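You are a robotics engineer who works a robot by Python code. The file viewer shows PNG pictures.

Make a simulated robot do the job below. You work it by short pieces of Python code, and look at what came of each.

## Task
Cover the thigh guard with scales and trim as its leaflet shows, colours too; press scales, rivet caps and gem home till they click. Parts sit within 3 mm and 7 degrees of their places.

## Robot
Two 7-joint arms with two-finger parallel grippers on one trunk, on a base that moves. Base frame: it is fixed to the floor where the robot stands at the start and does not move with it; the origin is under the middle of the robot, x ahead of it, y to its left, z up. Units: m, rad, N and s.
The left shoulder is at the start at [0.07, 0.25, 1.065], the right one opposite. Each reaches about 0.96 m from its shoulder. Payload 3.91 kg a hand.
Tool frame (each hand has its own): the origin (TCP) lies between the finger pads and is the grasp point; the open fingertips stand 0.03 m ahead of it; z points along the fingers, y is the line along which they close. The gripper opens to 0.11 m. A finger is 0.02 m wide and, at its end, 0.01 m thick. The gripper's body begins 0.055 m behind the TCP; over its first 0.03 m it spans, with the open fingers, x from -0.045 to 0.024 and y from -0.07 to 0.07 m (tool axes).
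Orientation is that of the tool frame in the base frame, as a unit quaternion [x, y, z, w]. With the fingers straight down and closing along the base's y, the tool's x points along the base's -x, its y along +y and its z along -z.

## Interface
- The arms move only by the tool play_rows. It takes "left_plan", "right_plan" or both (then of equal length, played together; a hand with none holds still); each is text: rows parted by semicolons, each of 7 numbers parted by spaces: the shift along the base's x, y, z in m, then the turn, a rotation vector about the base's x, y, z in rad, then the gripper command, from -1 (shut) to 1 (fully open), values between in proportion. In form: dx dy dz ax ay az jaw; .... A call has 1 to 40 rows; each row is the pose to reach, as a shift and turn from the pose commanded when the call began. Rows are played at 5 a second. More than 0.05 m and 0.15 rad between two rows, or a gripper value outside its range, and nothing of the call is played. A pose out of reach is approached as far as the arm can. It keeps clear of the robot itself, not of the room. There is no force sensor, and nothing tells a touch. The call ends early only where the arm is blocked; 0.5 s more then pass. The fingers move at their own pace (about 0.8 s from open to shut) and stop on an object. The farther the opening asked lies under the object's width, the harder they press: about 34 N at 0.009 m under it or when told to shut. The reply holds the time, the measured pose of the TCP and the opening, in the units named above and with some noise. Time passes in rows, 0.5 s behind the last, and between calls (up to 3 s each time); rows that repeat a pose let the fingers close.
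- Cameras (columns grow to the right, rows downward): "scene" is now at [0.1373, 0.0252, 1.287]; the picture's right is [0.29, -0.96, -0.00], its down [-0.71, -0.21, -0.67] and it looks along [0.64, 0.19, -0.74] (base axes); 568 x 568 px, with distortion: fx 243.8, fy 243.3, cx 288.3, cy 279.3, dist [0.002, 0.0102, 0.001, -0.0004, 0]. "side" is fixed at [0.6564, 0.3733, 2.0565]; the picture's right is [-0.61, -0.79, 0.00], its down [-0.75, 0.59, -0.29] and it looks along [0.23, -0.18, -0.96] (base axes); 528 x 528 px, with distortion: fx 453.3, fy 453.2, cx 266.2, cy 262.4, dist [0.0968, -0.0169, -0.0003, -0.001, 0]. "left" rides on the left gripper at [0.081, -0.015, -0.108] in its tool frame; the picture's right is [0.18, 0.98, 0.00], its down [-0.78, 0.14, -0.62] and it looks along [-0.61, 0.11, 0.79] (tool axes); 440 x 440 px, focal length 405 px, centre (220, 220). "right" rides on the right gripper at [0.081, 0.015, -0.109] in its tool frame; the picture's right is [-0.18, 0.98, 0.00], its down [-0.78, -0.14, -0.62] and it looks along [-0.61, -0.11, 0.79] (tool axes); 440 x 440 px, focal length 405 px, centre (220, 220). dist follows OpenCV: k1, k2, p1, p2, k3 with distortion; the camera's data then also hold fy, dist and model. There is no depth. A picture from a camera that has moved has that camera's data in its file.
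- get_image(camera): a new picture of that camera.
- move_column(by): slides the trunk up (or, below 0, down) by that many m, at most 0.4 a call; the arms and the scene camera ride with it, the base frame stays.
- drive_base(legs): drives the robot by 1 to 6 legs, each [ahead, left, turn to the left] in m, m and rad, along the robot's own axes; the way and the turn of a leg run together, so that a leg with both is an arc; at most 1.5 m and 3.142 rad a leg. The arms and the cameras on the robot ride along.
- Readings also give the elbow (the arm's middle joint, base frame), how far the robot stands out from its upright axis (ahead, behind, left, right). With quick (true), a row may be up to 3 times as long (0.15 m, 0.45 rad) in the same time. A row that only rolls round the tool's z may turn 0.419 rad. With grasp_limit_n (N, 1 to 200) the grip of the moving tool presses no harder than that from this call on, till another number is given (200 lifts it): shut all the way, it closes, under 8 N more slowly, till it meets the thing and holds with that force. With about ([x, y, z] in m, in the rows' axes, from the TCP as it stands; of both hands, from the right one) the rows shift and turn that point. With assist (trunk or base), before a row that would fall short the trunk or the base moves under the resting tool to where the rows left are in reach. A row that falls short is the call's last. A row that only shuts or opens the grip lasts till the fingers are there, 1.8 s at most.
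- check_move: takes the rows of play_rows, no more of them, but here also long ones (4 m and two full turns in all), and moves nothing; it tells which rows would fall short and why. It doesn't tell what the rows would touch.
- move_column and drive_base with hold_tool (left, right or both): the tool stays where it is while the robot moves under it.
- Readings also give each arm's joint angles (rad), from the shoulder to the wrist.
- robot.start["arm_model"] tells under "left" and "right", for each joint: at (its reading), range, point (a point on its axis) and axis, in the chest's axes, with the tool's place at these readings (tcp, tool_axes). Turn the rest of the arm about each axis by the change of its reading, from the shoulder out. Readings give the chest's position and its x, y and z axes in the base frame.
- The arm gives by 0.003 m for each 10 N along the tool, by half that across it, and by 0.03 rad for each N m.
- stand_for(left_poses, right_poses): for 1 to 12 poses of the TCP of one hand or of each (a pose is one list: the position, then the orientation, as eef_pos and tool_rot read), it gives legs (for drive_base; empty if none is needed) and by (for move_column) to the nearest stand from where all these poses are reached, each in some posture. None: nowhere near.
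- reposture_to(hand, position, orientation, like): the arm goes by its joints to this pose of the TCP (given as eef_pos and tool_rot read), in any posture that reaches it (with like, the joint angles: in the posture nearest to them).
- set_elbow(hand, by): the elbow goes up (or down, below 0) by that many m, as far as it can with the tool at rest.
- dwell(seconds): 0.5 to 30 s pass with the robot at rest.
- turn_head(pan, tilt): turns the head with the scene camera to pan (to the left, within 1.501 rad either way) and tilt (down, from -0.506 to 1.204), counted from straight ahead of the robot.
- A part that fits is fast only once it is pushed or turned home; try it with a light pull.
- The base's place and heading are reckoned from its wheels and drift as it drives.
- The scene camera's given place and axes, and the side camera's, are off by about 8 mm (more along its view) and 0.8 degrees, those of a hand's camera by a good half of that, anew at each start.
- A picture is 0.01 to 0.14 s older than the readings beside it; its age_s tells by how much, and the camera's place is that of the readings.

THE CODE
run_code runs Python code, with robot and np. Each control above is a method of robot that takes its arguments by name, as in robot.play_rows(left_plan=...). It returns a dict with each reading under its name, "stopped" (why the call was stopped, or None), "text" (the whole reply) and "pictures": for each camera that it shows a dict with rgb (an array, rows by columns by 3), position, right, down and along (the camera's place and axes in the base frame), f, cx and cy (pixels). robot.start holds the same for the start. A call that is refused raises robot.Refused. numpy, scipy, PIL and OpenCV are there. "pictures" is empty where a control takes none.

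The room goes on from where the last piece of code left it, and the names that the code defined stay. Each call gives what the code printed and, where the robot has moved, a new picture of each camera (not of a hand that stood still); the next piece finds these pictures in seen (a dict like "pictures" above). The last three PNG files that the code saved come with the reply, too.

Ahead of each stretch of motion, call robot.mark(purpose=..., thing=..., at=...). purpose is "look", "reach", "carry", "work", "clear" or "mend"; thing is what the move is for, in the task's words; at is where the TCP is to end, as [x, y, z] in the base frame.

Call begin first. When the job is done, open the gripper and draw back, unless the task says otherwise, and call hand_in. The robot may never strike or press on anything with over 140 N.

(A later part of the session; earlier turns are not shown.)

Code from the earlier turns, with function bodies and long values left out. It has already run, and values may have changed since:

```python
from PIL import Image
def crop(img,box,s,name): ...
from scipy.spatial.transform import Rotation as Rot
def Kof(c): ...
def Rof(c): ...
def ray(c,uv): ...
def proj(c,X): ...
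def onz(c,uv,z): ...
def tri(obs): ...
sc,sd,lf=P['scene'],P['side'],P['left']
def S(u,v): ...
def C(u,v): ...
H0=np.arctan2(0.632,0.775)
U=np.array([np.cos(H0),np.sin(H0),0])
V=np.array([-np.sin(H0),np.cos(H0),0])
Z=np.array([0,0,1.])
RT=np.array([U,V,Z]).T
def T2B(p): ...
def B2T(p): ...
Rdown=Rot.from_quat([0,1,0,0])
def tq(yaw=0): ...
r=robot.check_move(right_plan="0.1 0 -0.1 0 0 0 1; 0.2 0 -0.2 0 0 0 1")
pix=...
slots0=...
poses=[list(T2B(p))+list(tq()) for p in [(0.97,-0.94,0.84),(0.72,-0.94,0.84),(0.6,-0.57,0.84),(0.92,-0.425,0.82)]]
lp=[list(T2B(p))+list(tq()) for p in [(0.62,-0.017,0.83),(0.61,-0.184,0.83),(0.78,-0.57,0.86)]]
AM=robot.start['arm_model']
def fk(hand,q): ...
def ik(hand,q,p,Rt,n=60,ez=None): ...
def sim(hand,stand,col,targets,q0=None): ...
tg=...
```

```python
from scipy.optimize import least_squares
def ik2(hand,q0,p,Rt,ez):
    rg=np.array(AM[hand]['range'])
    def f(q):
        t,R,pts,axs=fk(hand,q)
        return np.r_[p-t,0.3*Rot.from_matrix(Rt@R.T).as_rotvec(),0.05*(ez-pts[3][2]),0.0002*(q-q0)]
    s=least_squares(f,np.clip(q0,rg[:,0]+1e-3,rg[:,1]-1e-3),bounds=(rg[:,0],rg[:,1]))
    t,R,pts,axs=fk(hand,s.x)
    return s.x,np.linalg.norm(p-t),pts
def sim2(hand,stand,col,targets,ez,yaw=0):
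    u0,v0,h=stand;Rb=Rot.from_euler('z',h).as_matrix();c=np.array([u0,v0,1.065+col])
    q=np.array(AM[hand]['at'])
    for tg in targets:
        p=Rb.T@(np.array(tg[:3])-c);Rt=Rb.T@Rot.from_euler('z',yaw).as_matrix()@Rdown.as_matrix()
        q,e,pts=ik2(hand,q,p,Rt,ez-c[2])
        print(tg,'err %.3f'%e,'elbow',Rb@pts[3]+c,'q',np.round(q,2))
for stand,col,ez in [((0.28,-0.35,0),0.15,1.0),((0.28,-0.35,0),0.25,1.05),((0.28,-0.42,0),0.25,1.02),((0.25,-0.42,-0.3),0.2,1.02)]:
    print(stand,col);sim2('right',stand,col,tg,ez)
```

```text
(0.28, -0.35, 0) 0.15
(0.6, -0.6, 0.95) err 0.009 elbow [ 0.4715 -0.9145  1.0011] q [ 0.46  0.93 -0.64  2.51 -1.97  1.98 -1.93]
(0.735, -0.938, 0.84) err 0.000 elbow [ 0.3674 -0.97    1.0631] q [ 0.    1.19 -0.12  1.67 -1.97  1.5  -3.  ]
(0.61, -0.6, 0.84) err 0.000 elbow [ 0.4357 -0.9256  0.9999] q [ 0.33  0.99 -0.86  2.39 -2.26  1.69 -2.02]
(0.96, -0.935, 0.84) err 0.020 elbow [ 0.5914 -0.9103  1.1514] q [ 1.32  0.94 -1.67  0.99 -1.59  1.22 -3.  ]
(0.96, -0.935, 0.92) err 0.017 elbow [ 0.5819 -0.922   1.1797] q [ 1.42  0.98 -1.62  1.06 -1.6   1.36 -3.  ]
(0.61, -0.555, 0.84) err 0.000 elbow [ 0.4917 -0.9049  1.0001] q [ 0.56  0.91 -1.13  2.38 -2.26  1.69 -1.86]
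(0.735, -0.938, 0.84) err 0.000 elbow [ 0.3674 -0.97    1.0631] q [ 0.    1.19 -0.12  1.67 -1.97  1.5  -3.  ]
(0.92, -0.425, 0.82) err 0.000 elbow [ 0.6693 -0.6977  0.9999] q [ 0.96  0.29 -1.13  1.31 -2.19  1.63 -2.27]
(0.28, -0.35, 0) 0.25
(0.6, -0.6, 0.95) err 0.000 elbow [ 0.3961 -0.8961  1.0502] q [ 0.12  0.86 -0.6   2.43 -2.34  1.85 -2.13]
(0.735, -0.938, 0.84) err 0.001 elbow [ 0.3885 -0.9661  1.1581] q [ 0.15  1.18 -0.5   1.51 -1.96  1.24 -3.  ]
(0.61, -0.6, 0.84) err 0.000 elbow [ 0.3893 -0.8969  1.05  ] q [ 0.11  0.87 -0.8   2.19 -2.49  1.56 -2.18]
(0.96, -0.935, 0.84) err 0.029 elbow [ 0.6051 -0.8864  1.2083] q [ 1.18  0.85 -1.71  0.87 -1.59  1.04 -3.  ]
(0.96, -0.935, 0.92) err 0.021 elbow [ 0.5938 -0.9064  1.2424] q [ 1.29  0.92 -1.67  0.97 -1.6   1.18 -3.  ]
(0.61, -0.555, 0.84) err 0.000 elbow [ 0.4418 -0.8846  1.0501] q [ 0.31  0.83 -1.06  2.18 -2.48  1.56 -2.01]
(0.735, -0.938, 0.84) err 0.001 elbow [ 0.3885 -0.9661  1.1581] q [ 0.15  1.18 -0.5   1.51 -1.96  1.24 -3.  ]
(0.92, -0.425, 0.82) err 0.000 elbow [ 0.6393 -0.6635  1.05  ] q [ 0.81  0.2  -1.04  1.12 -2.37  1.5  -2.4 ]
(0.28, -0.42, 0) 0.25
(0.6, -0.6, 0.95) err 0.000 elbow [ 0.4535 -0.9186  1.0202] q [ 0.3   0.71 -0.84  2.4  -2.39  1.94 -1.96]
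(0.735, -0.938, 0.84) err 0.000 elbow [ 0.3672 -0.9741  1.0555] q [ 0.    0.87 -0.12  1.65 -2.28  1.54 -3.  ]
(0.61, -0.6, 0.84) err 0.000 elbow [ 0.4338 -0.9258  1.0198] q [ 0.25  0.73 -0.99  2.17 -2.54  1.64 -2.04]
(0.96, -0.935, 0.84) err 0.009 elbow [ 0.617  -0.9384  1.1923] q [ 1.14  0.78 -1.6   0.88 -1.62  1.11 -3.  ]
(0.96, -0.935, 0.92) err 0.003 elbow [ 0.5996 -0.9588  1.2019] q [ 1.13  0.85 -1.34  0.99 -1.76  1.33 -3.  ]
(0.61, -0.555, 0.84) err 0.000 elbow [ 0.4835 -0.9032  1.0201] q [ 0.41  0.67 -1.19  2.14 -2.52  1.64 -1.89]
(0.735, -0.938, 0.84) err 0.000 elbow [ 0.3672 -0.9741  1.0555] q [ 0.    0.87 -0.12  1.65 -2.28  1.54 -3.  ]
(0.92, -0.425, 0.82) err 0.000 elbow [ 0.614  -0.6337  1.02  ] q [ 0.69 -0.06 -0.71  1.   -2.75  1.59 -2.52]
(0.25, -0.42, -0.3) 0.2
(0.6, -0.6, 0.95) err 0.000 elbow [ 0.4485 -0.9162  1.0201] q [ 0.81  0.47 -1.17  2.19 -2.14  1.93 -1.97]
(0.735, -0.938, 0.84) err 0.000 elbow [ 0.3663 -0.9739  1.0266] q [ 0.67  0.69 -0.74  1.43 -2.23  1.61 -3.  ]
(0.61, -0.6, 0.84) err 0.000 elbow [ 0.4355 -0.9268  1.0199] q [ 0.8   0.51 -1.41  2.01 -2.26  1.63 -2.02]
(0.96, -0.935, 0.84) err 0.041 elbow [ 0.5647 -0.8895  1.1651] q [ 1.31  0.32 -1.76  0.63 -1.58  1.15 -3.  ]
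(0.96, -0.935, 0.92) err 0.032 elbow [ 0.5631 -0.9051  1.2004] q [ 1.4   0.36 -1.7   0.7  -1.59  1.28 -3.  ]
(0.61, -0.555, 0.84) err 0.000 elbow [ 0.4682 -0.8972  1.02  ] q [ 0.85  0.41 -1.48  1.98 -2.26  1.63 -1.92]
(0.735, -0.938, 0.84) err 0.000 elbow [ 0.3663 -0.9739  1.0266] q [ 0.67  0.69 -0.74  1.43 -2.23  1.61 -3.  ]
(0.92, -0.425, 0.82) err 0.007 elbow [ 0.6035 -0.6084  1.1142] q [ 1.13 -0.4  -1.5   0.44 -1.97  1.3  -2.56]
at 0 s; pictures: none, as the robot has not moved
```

```python
qf=np.array(AM['right']['at']);qf[4]+=np.pi;qf[5]*=-1;qf[6]+=np.pi
print(fk('right',qf)[:2])
def sim2(hand,stand,col,targets,ez,yaw=0,q0=None):
    u0,v0,h=stand;Rb=Rot.from_euler('z',h).as_matrix();c=np.array([u0,v0,1.065+col])
    q=np.array(AM[hand]['at']) if q0 is None else q0
    for k,tg in enumerate(targets):
        p=Rb.T@(np.array(tg[:3])-c);Rt=Rb.T@Rot.from_euler('z',yaw).as_matrix()@Rdown.as_matrix()
        if k==0 or ez[1]: q,e,pts=ik2(hand,q,p,Rt,ez[0]-c[2])
        else: q,e,pts=ik(hand,q,p,Rt,n=200)
        print(tg,'err %.3f'%e,'elbow',Rb@pts[3]+c,'q',np.round(q,2))
tg2=[(0.7,-0.65,0.93),(0.735,-0.938,0.84),(0.61,-0.6,0.84),(0.96,-0.935,0.84),(0.96,-0.935,0.92),(0.61,-0.555,0.84),(0.735,-0.938,0.84),(0.735,-0.938,0.92),(0.92,-0.425,0.82)]
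for stand,col,ez in [((0.28,-0.35,0),0.2,(1.0,0)),((0.28,-0.35,0),0.2,(0.98,1)),((0.28,-0.40,0),0.22,(1.0,0)),((0.27,-0.33,0.15),0.2,(1.0,0)),((0.27,-0.36,0.15),0.25,(1.0,0))]:
    print(stand,col);sim2('right',stand,col,tg2,ez,q0=qf)
```

```text
(array([ 0.453 , -0.1953,  0.0768]), array([[-1.    ,  0.0001,  0.0061],
       [ 0.0001,  1.    ,  0.0002],
       [-0.0061,  0.0002, -1.    ]]))
(0.28, -0.35, 0) 0.2
(0.7, -0.65, 0.93) err 0.000 elbow [ 0.44   -0.8852  1.0002] q [ 0.27  0.81 -0.43  2.2   0.93 -1.93  0.78]
(0.735, -0.938, 0.84) err 0.000 elbow [ 0.3688 -0.9559  1.0828] q [ 0.01  1.1  -0.16  1.6   1.1  -1.45  0.1 ]
(0.61, -0.6, 0.84) err 0.000 elbow [ 0.3599 -0.8658  0.966 ] q [-0.02  0.75 -0.54  2.3   0.64 -1.79  0.85]
(0.96, -0.935, 0.84) err 0.000 elbow [ 0.6051 -0.8381  1.0737] q [ 0.88  0.66 -0.51  0.69  0.8  -1.49 -0.23]
(0.96, -0.935, 0.92) err 0.000 elbow [ 0.5978 -0.8595  1.0926] q [ 0.91  0.73 -0.49  0.86  0.83 -1.65 -0.17]
(0.61, -0.555, 0.84) err 0.000 elbow [ 0.3811 -0.8324  0.941 ] q [ 0.05  0.65 -0.64  2.29  0.57 -1.86  0.91]
(0.735, -0.938, 0.84) err 0.000 elbow [ 0.3699 -0.9589  1.089 ] q [ 0.02  1.12 -0.19  1.6   1.11 -1.43  0.11]
(0.735, -0.938, 0.92) err 0.000 elbow [ 0.3672 -0.9769  1.1311] q [ 0.    1.23 -0.1   1.7   1.22 -1.53  0.16]
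(0.92, -0.425, 0.82) err 0.000 elbow [ 0.6246 -0.6467  0.9813] q [ 0.74  0.15 -0.8   1.23  0.6  -1.69  0.67]
(0.28, -0.35, 0) 0.2
(0.7, -0.65, 0.93) err 0.000 elbow [ 0.4343 -0.8671  0.9802] q [ 0.23  0.75 -0.36  2.2   0.88 -1.99  0.73]
(0.735, -0.938, 0.84) err 0.000 elbow [ 0.3726 -0.8799  0.9801] q [ 0.02  0.76  0.19  1.6   0.75 -1.75 -0.12]
(0.61, -0.6, 0.84) err 0.000 elbow [ 0.3723 -0.8798  0.9799] q [ 0.03  0.8  -0.6   2.3   0.67 -1.75  0.9 ]
(0.96, -0.935, 0.84) err 0.000 elbow [ 0.6343 -0.7581  1.0364] q [ 0.84  0.39  0.32  0.7   0.   -1.61 -0.5 ]
(0.96, -0.935, 0.92) err 0.000 elbow [ 0.6396 -0.7603  1.0448] q [ 0.87  0.4   0.31  0.86 -0.   -1.8  -0.5 ]
(0.61, -0.555, 0.84) err 0.000 elbow [ 0.4222 -0.8704  0.9798] q [ 0.21  0.78 -0.84  2.29  0.68 -1.75  1.07]
(0.735, -0.938, 0.84) err 0.000 elbow [ 0.3725 -0.88    0.9801] q [ 0.02  0.76  0.19  1.6   0.76 -1.75 -0.12]
(0.735, -0.938, 0.92) err 0.000 elbow [ 0.3935 -0.8771  0.98  ] q [ 0.09  0.75  0.3   1.7   0.73 -1.97 -0.14]
(0.92, -0.425, 0.82) err 0.000 elbow [ 0.6233 -0.6449  0.9798] q [ 0.73  0.15 -0.79  1.23  0.59 -1.7   0.67]
(0.28, -0.4, 0) 0.22
(0.7, -0.65, 0.93) err 0.000 elbow [ 0.4612 -0.9067  1.0002] q [ 0.32  0.72 -0.57  2.19  0.85 -1.94  0.86]
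(0.735, -0.938, 0.84) err 0.000 elbow [ 0.3763 -1.0022  1.0967] q [ 0.05  1.09 -0.29  1.67  1.06 -1.42  0.22]
(0.61, -0.6, 0.84) err 0.000 elbow [ 0.3826 -0.8848  0.9629] q [ 0.06  0.66 -0.7   2.25  0.55 -1.8   0.93]
(0.96, -0.935, 0.84) err 0.000 elbow [ 0.5962 -0.8815  1.0747] q [ 0.81  0.64 -0.56  0.81  0.83 -1.49 -0.11]
(0.96, -0.935, 0.92) err 0.000 elbow [ 0.5912 -0.9032  1.0948] q [ 0.85  0.71 -0.54  0.98  0.86 -1.65 -0.05]
(0.61, -0.555, 0.84) err 0.000 elbow [ 0.4034 -0.8501  0.9431] q [ 0.12  0.56 -0.79  2.22  0.5  -1.85  0.99]
(0.735, -0.938, 0.84) err 0.000 elbow [ 0.3783 -1.0056  1.1036] q [ 0.07  1.11 -0.33  1.67  1.08 -1.4   0.24]
(0.735, -0.938, 0.92) err 0.000 elbow [ 0.3765 -1.0243  1.1457] q [ 0.07  1.22 -0.25  1.79  1.19 -1.49  0.29]
(0.92, -0.425, 0.82) err 0.000 elbow [ 0.6329 -0.6592  1.006 ] q [ 0.76  0.06 -0.86  1.11  0.59 -1.63  0.71]
(0.27, -0.33, 0.15) 0.2
(0.7, -0.65, 0.93) err 0.000 elbow [ 0.4219 -0.8634  1.0001] q [-0.06  0.85 -0.03  2.25  0.93 -1.93  0.7 ]
(0.735, -0.938, 0.84) err 0.000 elbow [ 0.3667 -0.9107  1.0592] q [-0.36  0.99  0.35  1.59  1.03 -1.52 -0.03]
(0.61, -0.6, 0.84) err 0.000 elbow [ 0.3256 -0.8285  0.9654] q [-0.35  0.68 -0.13  2.35  0.59 -1.79  0.71]
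(0.96, -0.935, 0.84) err 0.000 elbow [ 0.6095 -0.8202  1.0641] q [ 0.7   0.81 -0.25  0.75  0.76 -1.52 -0.28]
(0.96, -0.935, 0.92) err 0.000 elbow [ 0.603  -0.84    1.0832] q [ 0.72  0.87 -0.22  0.91  0.79 -1.68 -0.22]
(0.61, -0.555, 0.84) err 0.000 elbow [ 0.35   -0.8043  0.9433] q [-0.24  0.63 -0.28  2.35  0.53 -1.85  0.79]
(0.735, -0.938, 0.84) err 0.000 elbow [ 0.3674 -0.9178  1.0714] q [-0.39  1.03  0.33  1.59  1.07 -1.48 -0.01]
(0.735, -0.938, 0.92) err 0.000 elbow [ 0.3648 -0.9313  1.0982] q [-0.46  1.09  0.51  1.69  1.14 -1.63  0.03]
(0.92, -0.425, 0.82) err 0.000 elbow [ 0.6266 -0.6469  0.9659] q [ 0.63  0.33 -0.64  1.38  0.6  -1.73  0.68]
(0.27, -0.36, 0.15) 0.25
(0.7, -0.65, 0.93) err 0.000 elbow [ 0.4067 -0.8421  1.0002] q [-0.08  0.67 -0.08  2.2   0.71 -1.94  0.62]
(0.735, -0.938, 0.84) err 0.000 elbow [ 0.3675 -0.9132  1.0691] q [-0.29  0.88  0.27  1.57  0.91 -1.5  -0.02]
(0.61, -0.6, 0.84) err 0.000 elbow [ 0.3067 -0.8069  0.9806] q [-0.34  0.53 -0.2   2.24  0.42 -1.75  0.62]
(0.96, -0.935, 0.84) err 0.000 elbow [ 0.6109 -0.8252  1.0878] q [ 0.66  0.72 -0.18  0.72  0.68 -1.46 -0.27]
(0.96, -0.935, 0.92) err 0.000 elbow [ 0.6    -0.8481  1.101 ] q [ 0.64  0.79 -0.15  0.92  0.71 -1.64 -0.2 ]
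(0.61, -0.555, 0.84) err 0.000 elbow [ 0.3255 -0.7829  0.9636] q [-0.27  0.47 -0.32  2.24  0.35 -1.8   0.69]
(0.735, -0.938, 0.84) err 0.000 elbow [ 0.3681 -0.9196  1.0775] q [-0.3   0.91  0.25  1.57  0.94 -1.47 -0.01]
(0.735, -0.938, 0.92) err 0.000 elbow [ 0.3646 -0.9385  1.1055] q [-0.36  0.98  0.39  1.7   1.02 -1.61  0.05]
(0.92, -0.425, 0.82) err 0.000 elbow [ 0.6117 -0.63    0.9957] q [ 0.58  0.2  -0.58  1.24  0.45 -1.66  0.61]
at 0 s; pictures: none, as the robot has not moved
```

```python
for n,uv in [('leg foot',(213,407)),('leg foot R',(395,330)),('backleg',(357,279)),('backleg L',(197,331))]:
    print(n,B2T(onz(sc,uv,0)))
print('leg top',B2T(onz(sc,(160,326),0.7)))
for z in (0.1,0.2,0.3):
    print(z,[np.round(onz(sd,uv,z)[:2],3) for uv in [(410,413),(440,407),(470,410),(500,423),(527,450)]])
crop(sd['rgb'],(330,380,528,528),5,'a.png')
crop(sc['rgb'],(0,200,500,450),2.4,'b.png')
for stand,col,ez in [((0.26,-0.32,0.08),0.18,(0.99,0)),((0.26,-0.32,0.08),0.18,(0.99,1))]:
    print(stand,col);sim2('right',stand,col,tg2,ez,q0=qf)
    sim2('left',stand,col,[(0.61,-0.184,0.83),(0.62,-0.017,0.83),(0.78,-0.57,0.86),(0.78,-0.57,0.96)],(1.05,0))
```

```text
leg foot [0.5739 0.1401 0.    ]
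leg foot R [ 0.5812 -0.9476  0.    ]
backleg [ 1.0212 -0.9683  0.    ]
backleg L [1.0278 0.1505 0.    ]
leg top [0.5906 0.1241 0.7   ]
0.1 [array([ 0.27 , -0.061]), array([ 0.214, -0.172]), array([ 0.136, -0.258]), array([ 0.034, -0.315]), array([-0.093, -0.323])]
0.2 [array([ 0.289, -0.038]), array([ 0.237, -0.144]), array([ 0.163, -0.226]), array([ 0.065, -0.28 ]), array([-0.054, -0.288])]
0.3 [array([ 0.309, -0.016]), array([ 0.26 , -0.116]), array([ 0.189, -0.193]), array([ 0.097, -0.245]), array([-0.016, -0.252])]
(0.26, -0.32, 0.08) 0.18
(0.7, -0.65, 0.93) err 0.000 elbow [ 0.4255 -0.8622  0.9901] q [ 0.13  0.87 -0.18  2.2   0.98 -1.96  0.71]
(0.735, -0.938, 0.84) err 0.000 elbow [ 0.366  -0.9158  1.055 ] q [-0.15  1.07  0.14  1.54  1.08 -1.53 -0.01]
(0.61, -0.6, 0.84) err 0.000 elbow [ 0.338  -0.8403  0.9555] q [-0.17  0.77 -0.25  2.33  0.69 -1.81  0.76]
(0.96, -0.935, 0.84) err 0.000 elbow [ 0.6164 -0.8031  1.0717] q [ 0.9   0.73 -0.39  0.58  0.75 -1.5  -0.33]
(0.96, -0.935, 0.92) err 0.000 elbow [ 0.6073 -0.8238  1.0884] q [ 0.92  0.79 -0.38  0.76  0.77 -1.67 -0.27]
(0.61, -0.555, 0.84) err 0.000 elbow [ 0.3608 -0.8103  0.9299] q [-0.08  0.68 -0.39  2.33  0.62 -1.89  0.83]
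(0.735, -0.938, 0.84) err 0.000 elbow [ 0.3665 -0.9202  1.0634] q [-0.16  1.09  0.11  1.54  1.1  -1.5  -0.  ]
(0.735, -0.938, 0.92) err 0.000 elbow [ 0.3647 -0.936   1.0981] q [-0.21  1.18  0.25  1.63  1.19 -1.62  0.04]
(0.92, -0.425, 0.82) err 0.000 elbow [ 0.6193 -0.6359  0.9616] q [ 0.71  0.27 -0.69  1.31  0.62 -1.75  0.64]
(0.61, -0.184, 0.83) err 0.000 elbow [0.5535 0.181  1.05  ] q [ 0.94  0.65 -1.6   2.17  0.92 -1.52  1.46]
(0.62, -0.017, 0.83) err 0.000 elbow [0.4453 0.2911 1.1289] q [ 0.96  1.09 -1.58  2.19  1.01 -1.3   1.1 ]
(0.78, -0.57, 0.86) err 0.027 elbow [ 0.6497 -0.1836  1.0772] q [ 1.1  -0.32 -1.51  1.06  1.07 -1.47  1.29]
(0.78, -0.57, 0.96) err 0.014 elbow [ 0.6629 -0.2119  1.1375] q [ 1.26 -0.4  -1.43  0.98  1.19 -1.63  1.32]
(0.26, -0.32, 0.08) 0.18
(0.7, -0.65, 0.93) err 0.000 elbow [ 0.4255 -0.8622  0.9901] q [ 0.13  0.87 -0.18  2.2   0.98 -1.96  0.71]
(0.735, -0.938, 0.84) err 0.000 elbow [ 0.3728 -0.8714  0.99  ] q [-0.07  0.87  0.3   1.54  0.85 -1.71 -0.14]
(0.61, -0.6, 0.84) err 0.000 elbow [ 0.3617 -0.8721  0.9899] q [-0.11  0.9  -0.37  2.33  0.76 -1.72  0.87]
(0.96, -0.935, 0.84) err 0.000 elbow [ 0.6426 -0.744   1.0452] q [ 0.89  0.51  0.37  0.59  0.01 -1.58 -0.54]
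(0.96, -0.935, 0.92) err 0.000 elbow [ 0.6465 -0.7456  1.0527] q [ 0.92  0.52  0.36  0.76 -0.   -1.78 -0.54]
(0.61, -0.555, 0.84) err 0.000 elbow [ 0.4116 -0.8654  0.9899] q [ 0.09  0.9  -0.64  2.33  0.76 -1.72  1.04]
(0.735, -0.938, 0.84) err 0.000 elbow [ 0.3728 -0.8715  0.9901] q [-0.07  0.87  0.3   1.54  0.85 -1.71 -0.14]
(0.735, -0.938, 0.92) err 0.000 elbow [ 0.3913 -0.8692  0.99  ] q [ 0.01  0.86  0.42  1.63  0.83 -1.94 -0.16]
(0.92, -0.425, 0.82) err 0.000 elbow [ 0.6376 -0.664   0.9898] q [ 0.8   0.35 -0.88  1.31  0.79 -1.66  0.74]
(0.61, -0.184, 0.83) err 0.000 elbow [0.5535 0.181  1.05  ] q [ 0.94  0.65 -1.6   2.17  0.92 -1.52  1.46]
(0.62, -0.017, 0.83) err 0.000 elbow [0.4453 0.2911 1.1289] q [ 0.96  1.09 -1.58  2.19  1.01 -1.3   1.1 ]
(0.78, -0.57, 0.86) err 0.027 elbow [ 0.6497 -0.1836  1.0772] q [ 1.1  -0.32 -1.51  1.06  1.07 -1.47  1.29]
(0.78, -0.57, 0.96) err 0.014 elbow [ 0.6629 -0.2119  1.1375] q [ 1.26 -0.4  -1.43  0.98  1.19 -1.63  1.32]
at 0 s; pictures: a.png, b.png
```

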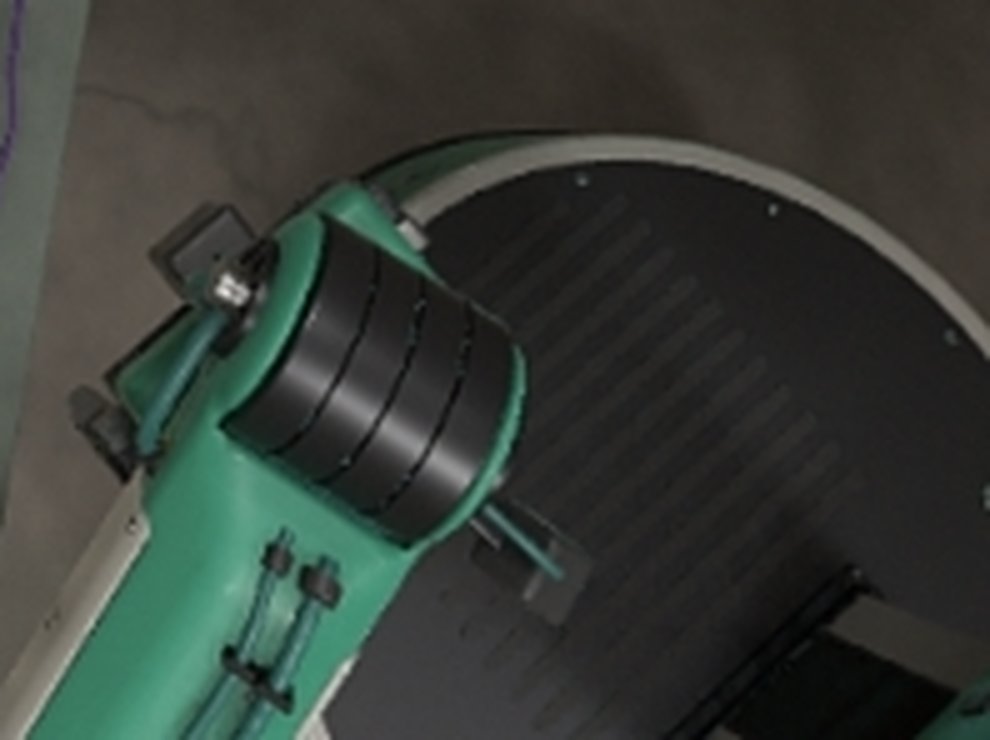

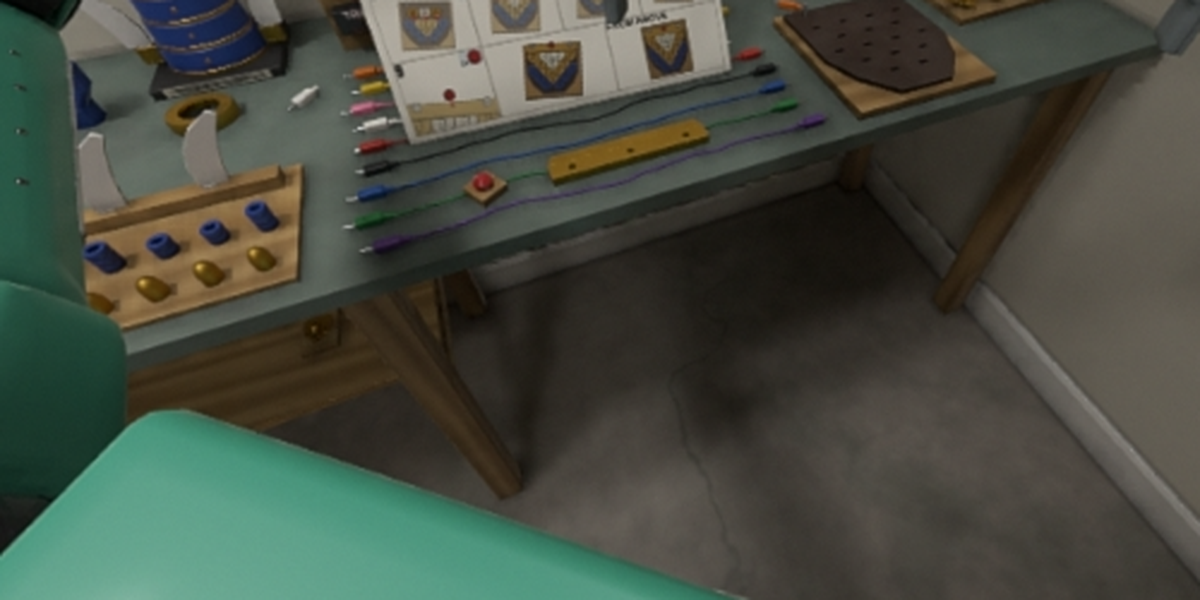

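```python
stand=(0.28,-0.31,0.08);col=0.18
Rb=Rot.from_euler('z',stand[2]).as_matrix();c=np.array([stand[0],stand[1],1.065+col])
p=Rb.T@(np.array([0.66,-0.60,0.97])-c);Rt=Rb.T@Rdown.as_matrix()
for ez in (1.0,1.04,1.08):
    q,e,pts=ik2('right',qf,p,Rt,ez-c[2]);print(q,e,Rb@pts[3]+c)
q1,e,pts=ik2('right',qf,p,Rt,1.05-c[2])
qa=np.array(AM['right']['at'])
for s in np.linspace(0,1,9):
    t,R,pts,_=fk('right',qa+s*(q1-qa));w=t+[0,0,1.245];print(round(s,2),w,B2T(w),R[:,2])
tgt=T2B([stand[0],stand[1],0])[:2]-np.array([0.0011,-0.0011]);th=H0+stand[2]-0.001
Vm=np.array([[np.sin(th),-(1-np.cos(th))],[1-np.cos(th),np.sin(th)]])/th
leg=list(np.linalg.solve(Vm,tgt))+[th];print(leg,p,Rot.from_matrix(Rt).as_quat())
```

```text
[ 0.1668  0.9373 -0.2409  2.4224  1.1099 -2.0071  0.9614] 2.6786660598235884e-05 [ 0.4513 -0.8679  1.0117]
[ 0.2101  1.0211 -0.3191  2.4223  1.1522 -1.9228  1.0045] 7.059793452036036e-07 [ 0.4568 -0.8857  1.0401]
[ 0.3023  1.1286 -0.4565  2.4223  1.2009 -1.808   1.0543] 7.714056670131052e-07 [ 0.4654 -0.9051  1.0801]
0.0 [ 0.4531 -0.1953  1.3218] [ 0.2277 -0.4377  1.3218] [ 0.0062  0.0002 -1.    ]
0.12 [ 0.415  -0.109   1.3054] [ 0.2528 -0.3467  1.3054] [-0.2644  0.5449 -0.7957]
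0.25 [ 0.3985 -0.0625  1.3498] [ 0.2693 -0.3003  1.3498] [-0.3764  0.8843 -0.2764]
0.38 [ 0.4378 -0.0672  1.3981] [ 0.2969 -0.3288  1.3981] [-0.1519  0.9555  0.2529]
0.5 [ 0.5166 -0.1096  1.3897] [ 0.3311 -0.4115  1.3897] [0.3208 0.8248 0.4657]
0.62 [ 0.5812 -0.1664  1.3016] [ 0.3453 -0.4963  1.3016] [0.7549 0.6122 0.2352]
0.75 [ 0.5789 -0.2203  1.1628] [ 0.3094 -0.5365  1.1628] [ 0.8664  0.4056 -0.2914]
0.88 [ 0.4932 -0.2686  1.0342] [ 0.2125 -0.5198  1.0342] [ 0.5624  0.2165 -0.798 ]
1.0 [ 0.3556 -0.3194  0.97  ] [ 0.0737 -0.4723  0.97  ] [-0. -0. -1.]
[np.float64(0.36790043291214536), np.float64(-0.21626923387320895), np.float64(0.7631112754933963)] [ 0.3556 -0.3194 -0.275 ] [0.04   0.9992 0.     0.    ]
at 0 s; pictures: none, as the robot has not moved
```

```python
LOG=[]
def show(r):
    print('t',r.get('time'),'stopped',r['stopped'])
    for h in ('left','right'):
        if h+'_eef_pos' in r:
            print(h,'T',B2T(r[h+'_eef_pos']),'rot',(Rot.from_matrix(RT.T)*Rot.from_quat(r[h+'_tool_rot'])*Rdown.inv()).as_rotvec(),'w',r[h+'_grip_width'],'elbow',B2T(r[h+'_elbow']),'q',np.round(r[h+'_joint angles'],2))
robot.mark(purpose='reach',thing='scales on the tray',at=list(T2B([0.66,-0.60,0.97])))
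r=robot.move_column(by=0.18);show(r)
r=robot.reposture_to(hand='right',position=[0.3556+0.004,-0.3194,0.97],orientation=list(Rot.from_matrix(Rt).as_quat()),like=[float(x) for x in q1]);show(r);print(r['text'])
```

```text
t 2.8 stopped None
left T [ 0.5214 -0.1059  1.2736] rot [-0.0019  0.0007 -0.6861] w 0.1098 elbow [0.6037 0.2223 1.3007] q [ 1.76  0.9  -1.17  1.99  1.93 -2.01  1.2 ]
right T [ 0.2346 -0.443   1.3168] rot [-0.0012  0.0026 -0.6841] w 0.1099 elbow [-0.0444 -0.6203  1.3454] q [ 1.88  0.76 -1.2   1.93 -1.12  2.01 -1.82]
t 8.9 stopped None
left T [ 0.5208 -0.1057  1.274 ] rot [ 0.      0.     -0.6861] w 0.1098 elbow [0.6021 0.2183 1.3022] q [ 1.76  0.9  -1.17  1.99  1.93 -2.01  1.2 ]
right T [ 0.0776 -0.474   0.9698] rot [ 0.0039 -0.0014 -0.7621] w 0.1099 elbow [-0.2759 -0.5577  1.0688] q [ 0.27  1.11 -0.41  2.43  1.19 -1.83  1.04]
time: 8.9
left_eef_pos: [0.4704, 0.2472, 1.274]
left_tool_rot: [0.001, 1.0, 0.0, 0.0]
left_grip_width: 0.1098
left_joint angles: [1.759, 0.895, -1.169, 1.99, 1.929, -2.009, 1.201]
left_elbow: [0.3286, 0.5497, 1.3022]
right_eef_pos: [0.3597, -0.3183, 0.9698]
right_tool_rot: [0.039, 0.999, 0.002, 0.0]
right_grip_width: 0.1099
right_joint angles: [0.271, 1.107, -0.408, 2.431, 1.194, -1.834, 1.045]
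right_elbow: [0.1386, -0.6066, 1.0688]
trunk travel left (down, up): [-0.68, 0.26]
robot x, y, heading: [0.0011, -0.0011, 0.001]
stands out: [0.522, 0.29, 0.63, 0.689]
chest position: [0.0037, 0.0001, 1.2443]
chest axes: [[1.0, 0.0, -0.0028], [0.0, 1.0, 0.0003], [0.0028, -0.0003, 1.0]]
head pan, tilt: [0.293, 0.829]
at 9 s; pictures: scene, right, left, side
```

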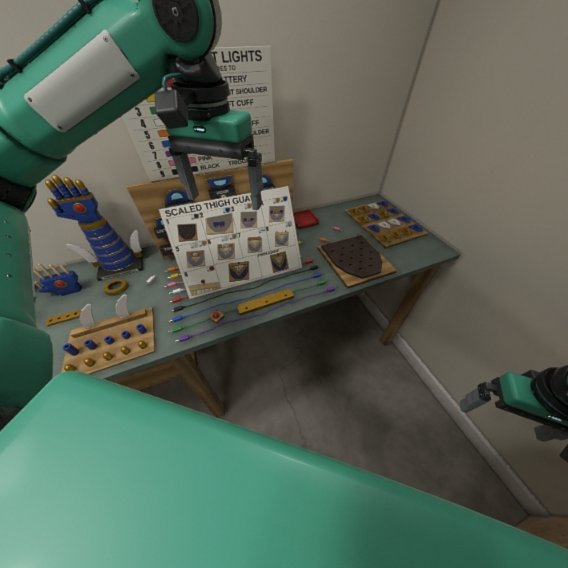

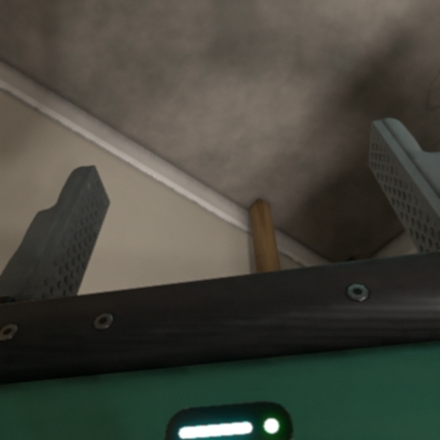

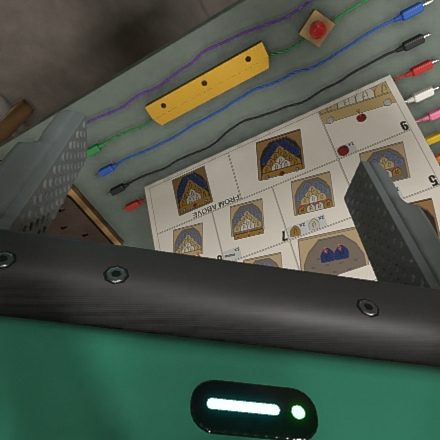

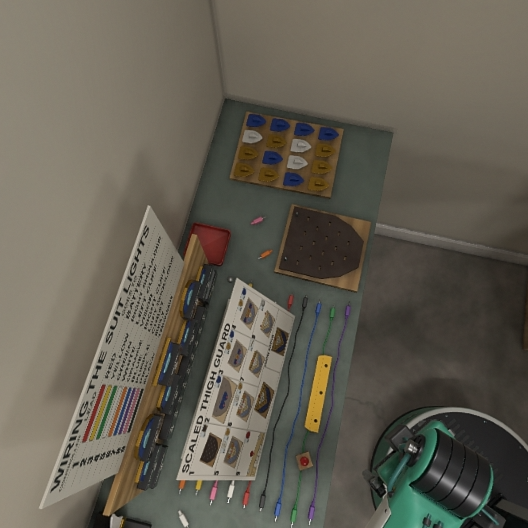

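```python
P1=dict(seen)
rc=P1['right'];s1=P1['scene']
crop(rc['rgb'],(0,40,400,300),3,'a.png')
crop(s1['rgb'],(330,170,568,540),3,'b.png')
Image.fromarray(P1['left']['rgb']).rotate(180).crop((0,140,320,400)).resize((1280,1040),Image.LANCZOS).save('c.png')
for uv in [(5,64),(120,133),(245,206)]: print('skirt bottom',B2T(onz(rc,uv,0)))
print('table FR',B2T(tri([(s1,(459.5,255)),(sd,S(914,213))])[0]),B2T(tri([(s1,(459.5,255)),(sc,C(975,392))])[0]))
```

```text
skirt bottom [-0.229  -1.0007  0.    ]
skirt bottom [ 0.1031 -0.9995  0.    ]
skirt bottom [ 0.5571 -0.9915  0.    ]
table FR [ 0.5425 -0.9988  0.7992] [ 0.5612 -1.0299  0.7728]
at 9 s; pictures: a.png, b.png, c.png
```

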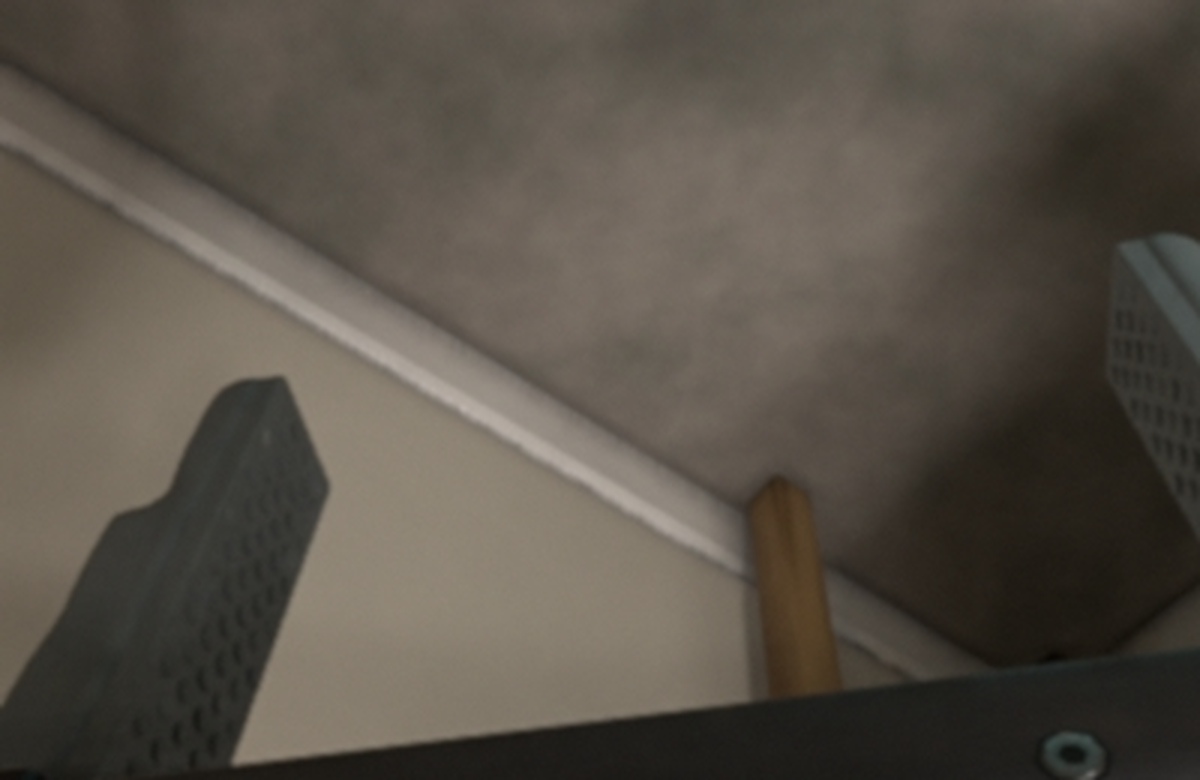

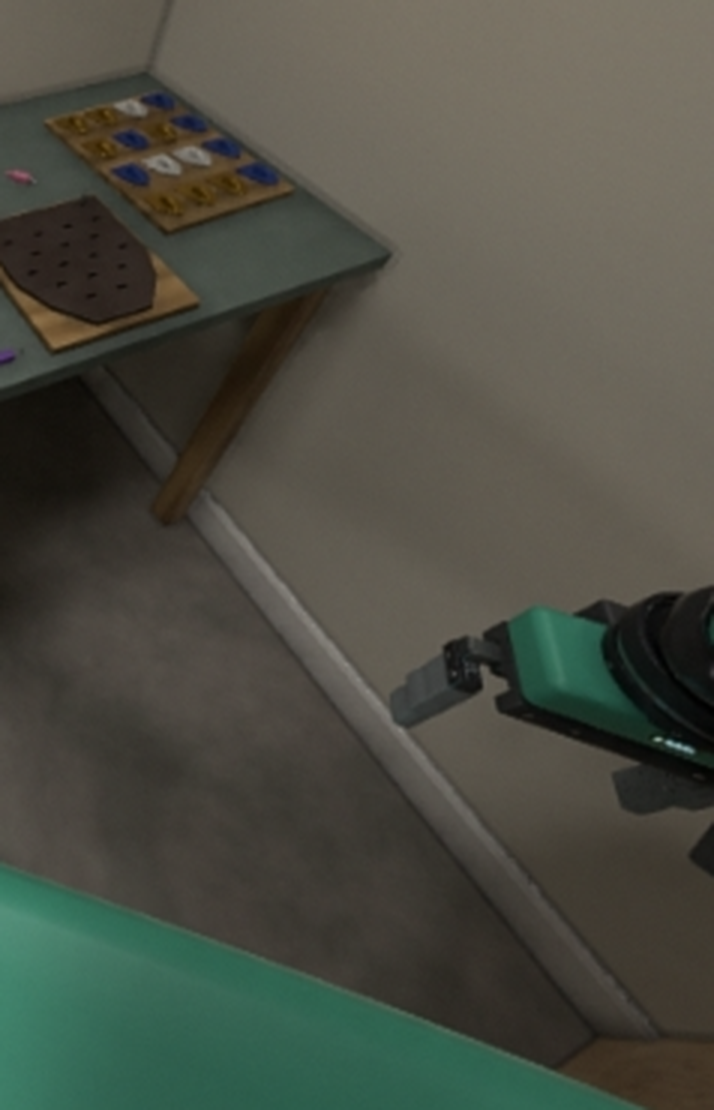

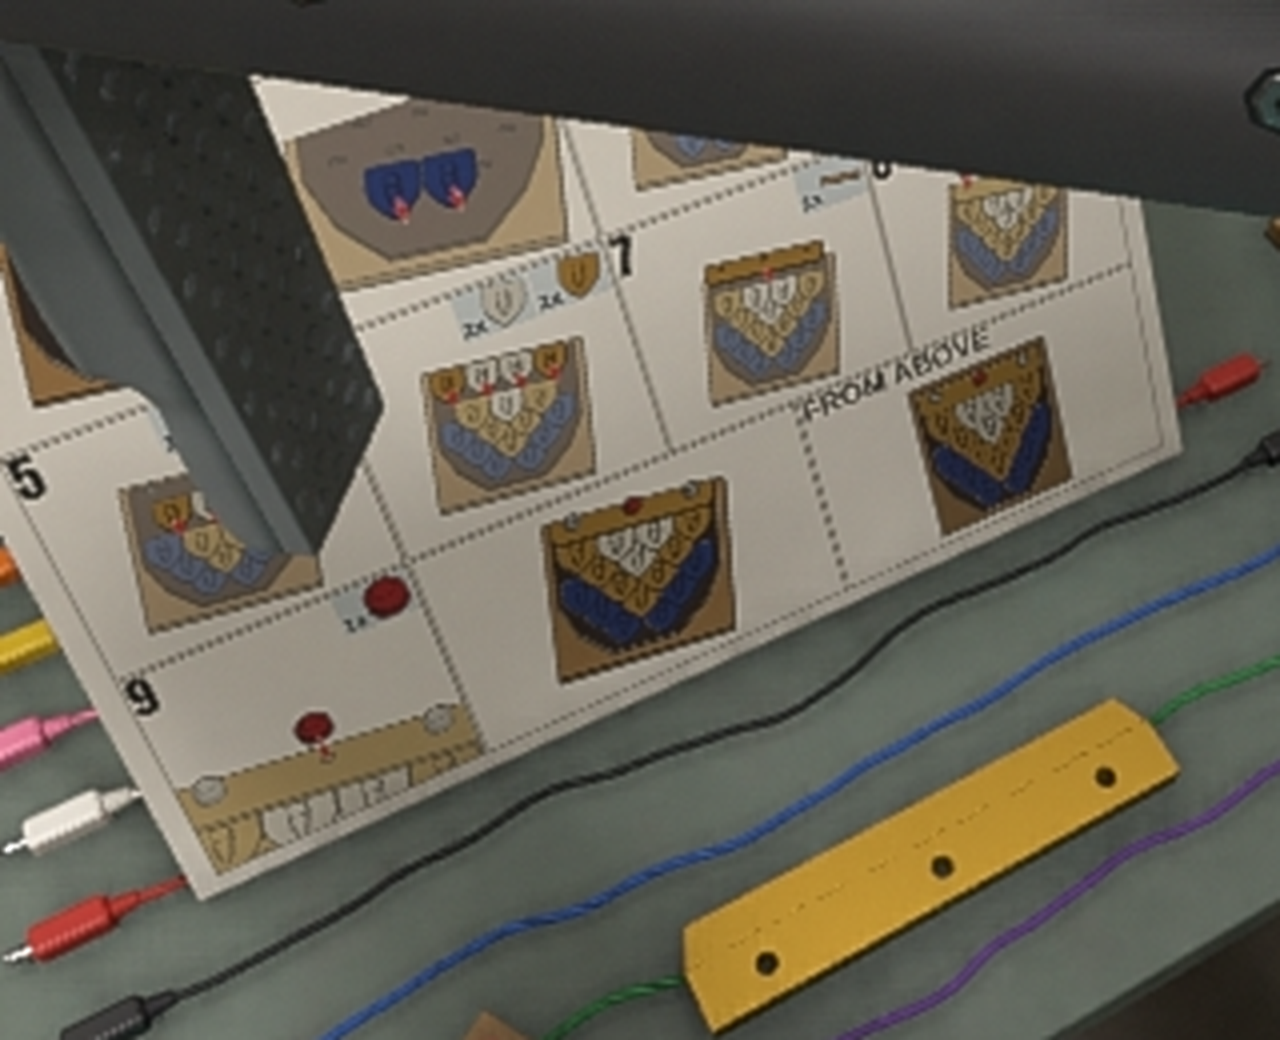

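```python
r=robot.set_elbow(hand='right',by=-0.05);show(r);print(r['stands out'])
stand=(0.28,-0.295,0.08)
tgt=T2B([stand[0],stand[1],0])[:2]-np.array([0.0011,-0.0011])
leg=[float(x) for x in np.linalg.solve(Vm,tgt)]+[float(th)]
r=robot.drive_base(legs=[leg]);show(r);print(r['text'])
r=robot.turn_head(pan=-0.8,tilt=0.95);show(r)
```

```text
t 9.7 stopped None
left T [ 0.5209 -0.1056  1.2742] rot [-0.0019  0.0007 -0.6861] w 0.1098 elbow [0.6021 0.2183 1.3022] q [ 1.76  0.89 -1.17  1.99  1.93 -2.01  1.2 ]
right T [ 0.0776 -0.4744  0.9703] rot [ 0.0058 -0.0021 -0.7621] w 0.1099 elbow [-0.2636 -0.5277  1.0213] q [ 0.18  0.97 -0.26  2.43  1.14 -1.97  0.98]
[0.522, 0.29, 0.63, 0.664]
t 12.3 stopped None
left T [ 0.7345 -0.0117  1.2763] rot [0.     0.     0.0695] w 0.1098 elbow [0.5749 0.279  1.3026] q [ 1.76  0.9  -1.17  1.99  1.93 -2.01  1.2 ]
right T [ 0.6628 -0.5843  0.9715] rot [ 0.0007  0.0019 -0.0115] w 0.1099 elbow [ 0.4547 -0.8601  1.0202] q [ 0.18  0.98 -0.26  2.43  1.14 -1.98  0.98]
time: 12.3
left_eef_pos: [0.5766, 0.4551, 1.2763]
left_tool_rot: [-0.368, 0.93, 0.0, 0.0]
left_grip_width: 0.1098
left_joint angles: [1.761, 0.895, -1.168, 1.991, 1.932, -2.011, 1.203]
left_elbow: [0.2692, 0.5795, 1.3026]
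right_eef_pos: [0.8829, -0.0339, 0.9715]
right_tool_rot: [-0.33, 0.944, 0.0, -0.001]
right_grip_width: 0.1099
right_joint angles: [0.182, 0.976, -0.26, 2.433, 1.138, -1.976, 0.984]
right_elbow: [0.8959, -0.3792, 1.0202]
trunk travel left (down, up): [-0.679, 0.261]
robot x, y, heading: [0.405, -0.0465, 0.756]
stands out: [0.519, 0.29, 0.632, 0.664]
chest position: [0.4059, -0.0433, 1.2437]
chest axes: [[0.7306, 0.6829, -0.0015], [-0.6829, 0.7306, -0.0005], [0.0007, 0.0014, 1.0]]
head pan, tilt: [0.293, 0.829]
t 14.1 stopped None
left T [ 0.7361 -0.0126  1.2741] rot [0.0007 0.0019 0.0676] w 0.1098 elbow [0.5749 0.279  1.3026] q [ 1.76  0.89 -1.17  1.99  1.93 -2.01  1.2 ]
right T [ 0.6649 -0.5861  0.9698] rot [ 0.0038 -0.0013 -0.0115] w 0.1099 elbow [ 0.4538 -0.8584  1.0246] q [ 0.18  0.97 -0.26  2.43  1.14 -1.97  0.98]
at 14 s; pictures: scene, right, left, side
```

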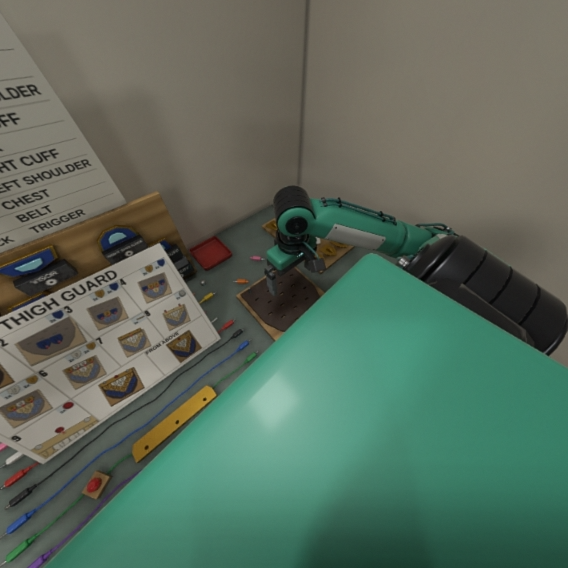

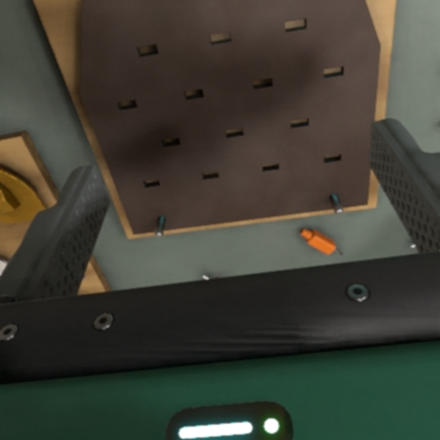

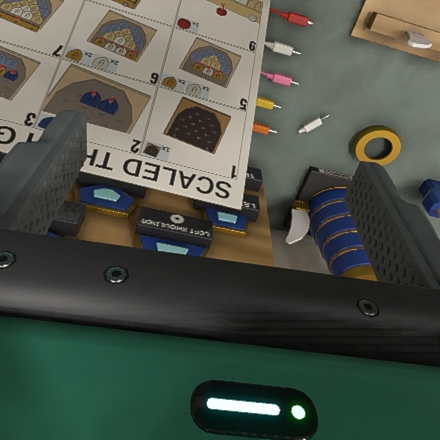

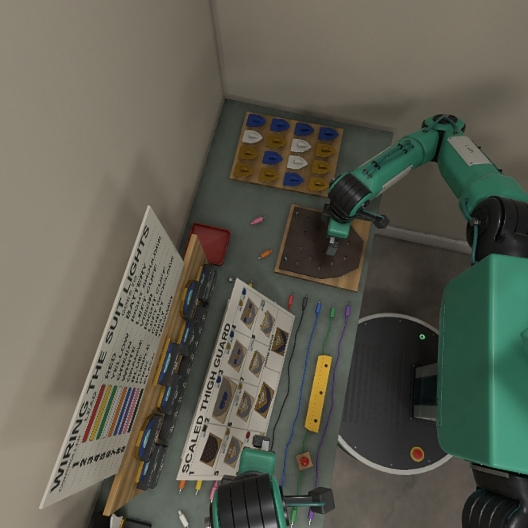

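```python
P2=dict(seen);R2=r
def rotcrop(img,box,s,name):
    im=Image.fromarray(img).crop(box).rotate(180)
    im.resize((int(im.width*s),int(im.height*s)),Image.BICUBIC).save(name)
crop(P2['scene']['rgb'],(130,200,290,360),7,'a.png')
crop(P2['right']['rgb'],(0,0,440,300),3,'b.png')
rotcrop(P2['left']['rgb'],(0,0,440,280),3,'c.png')
```

```text
at 14 s; pictures: a.png, b.png, c.png
```

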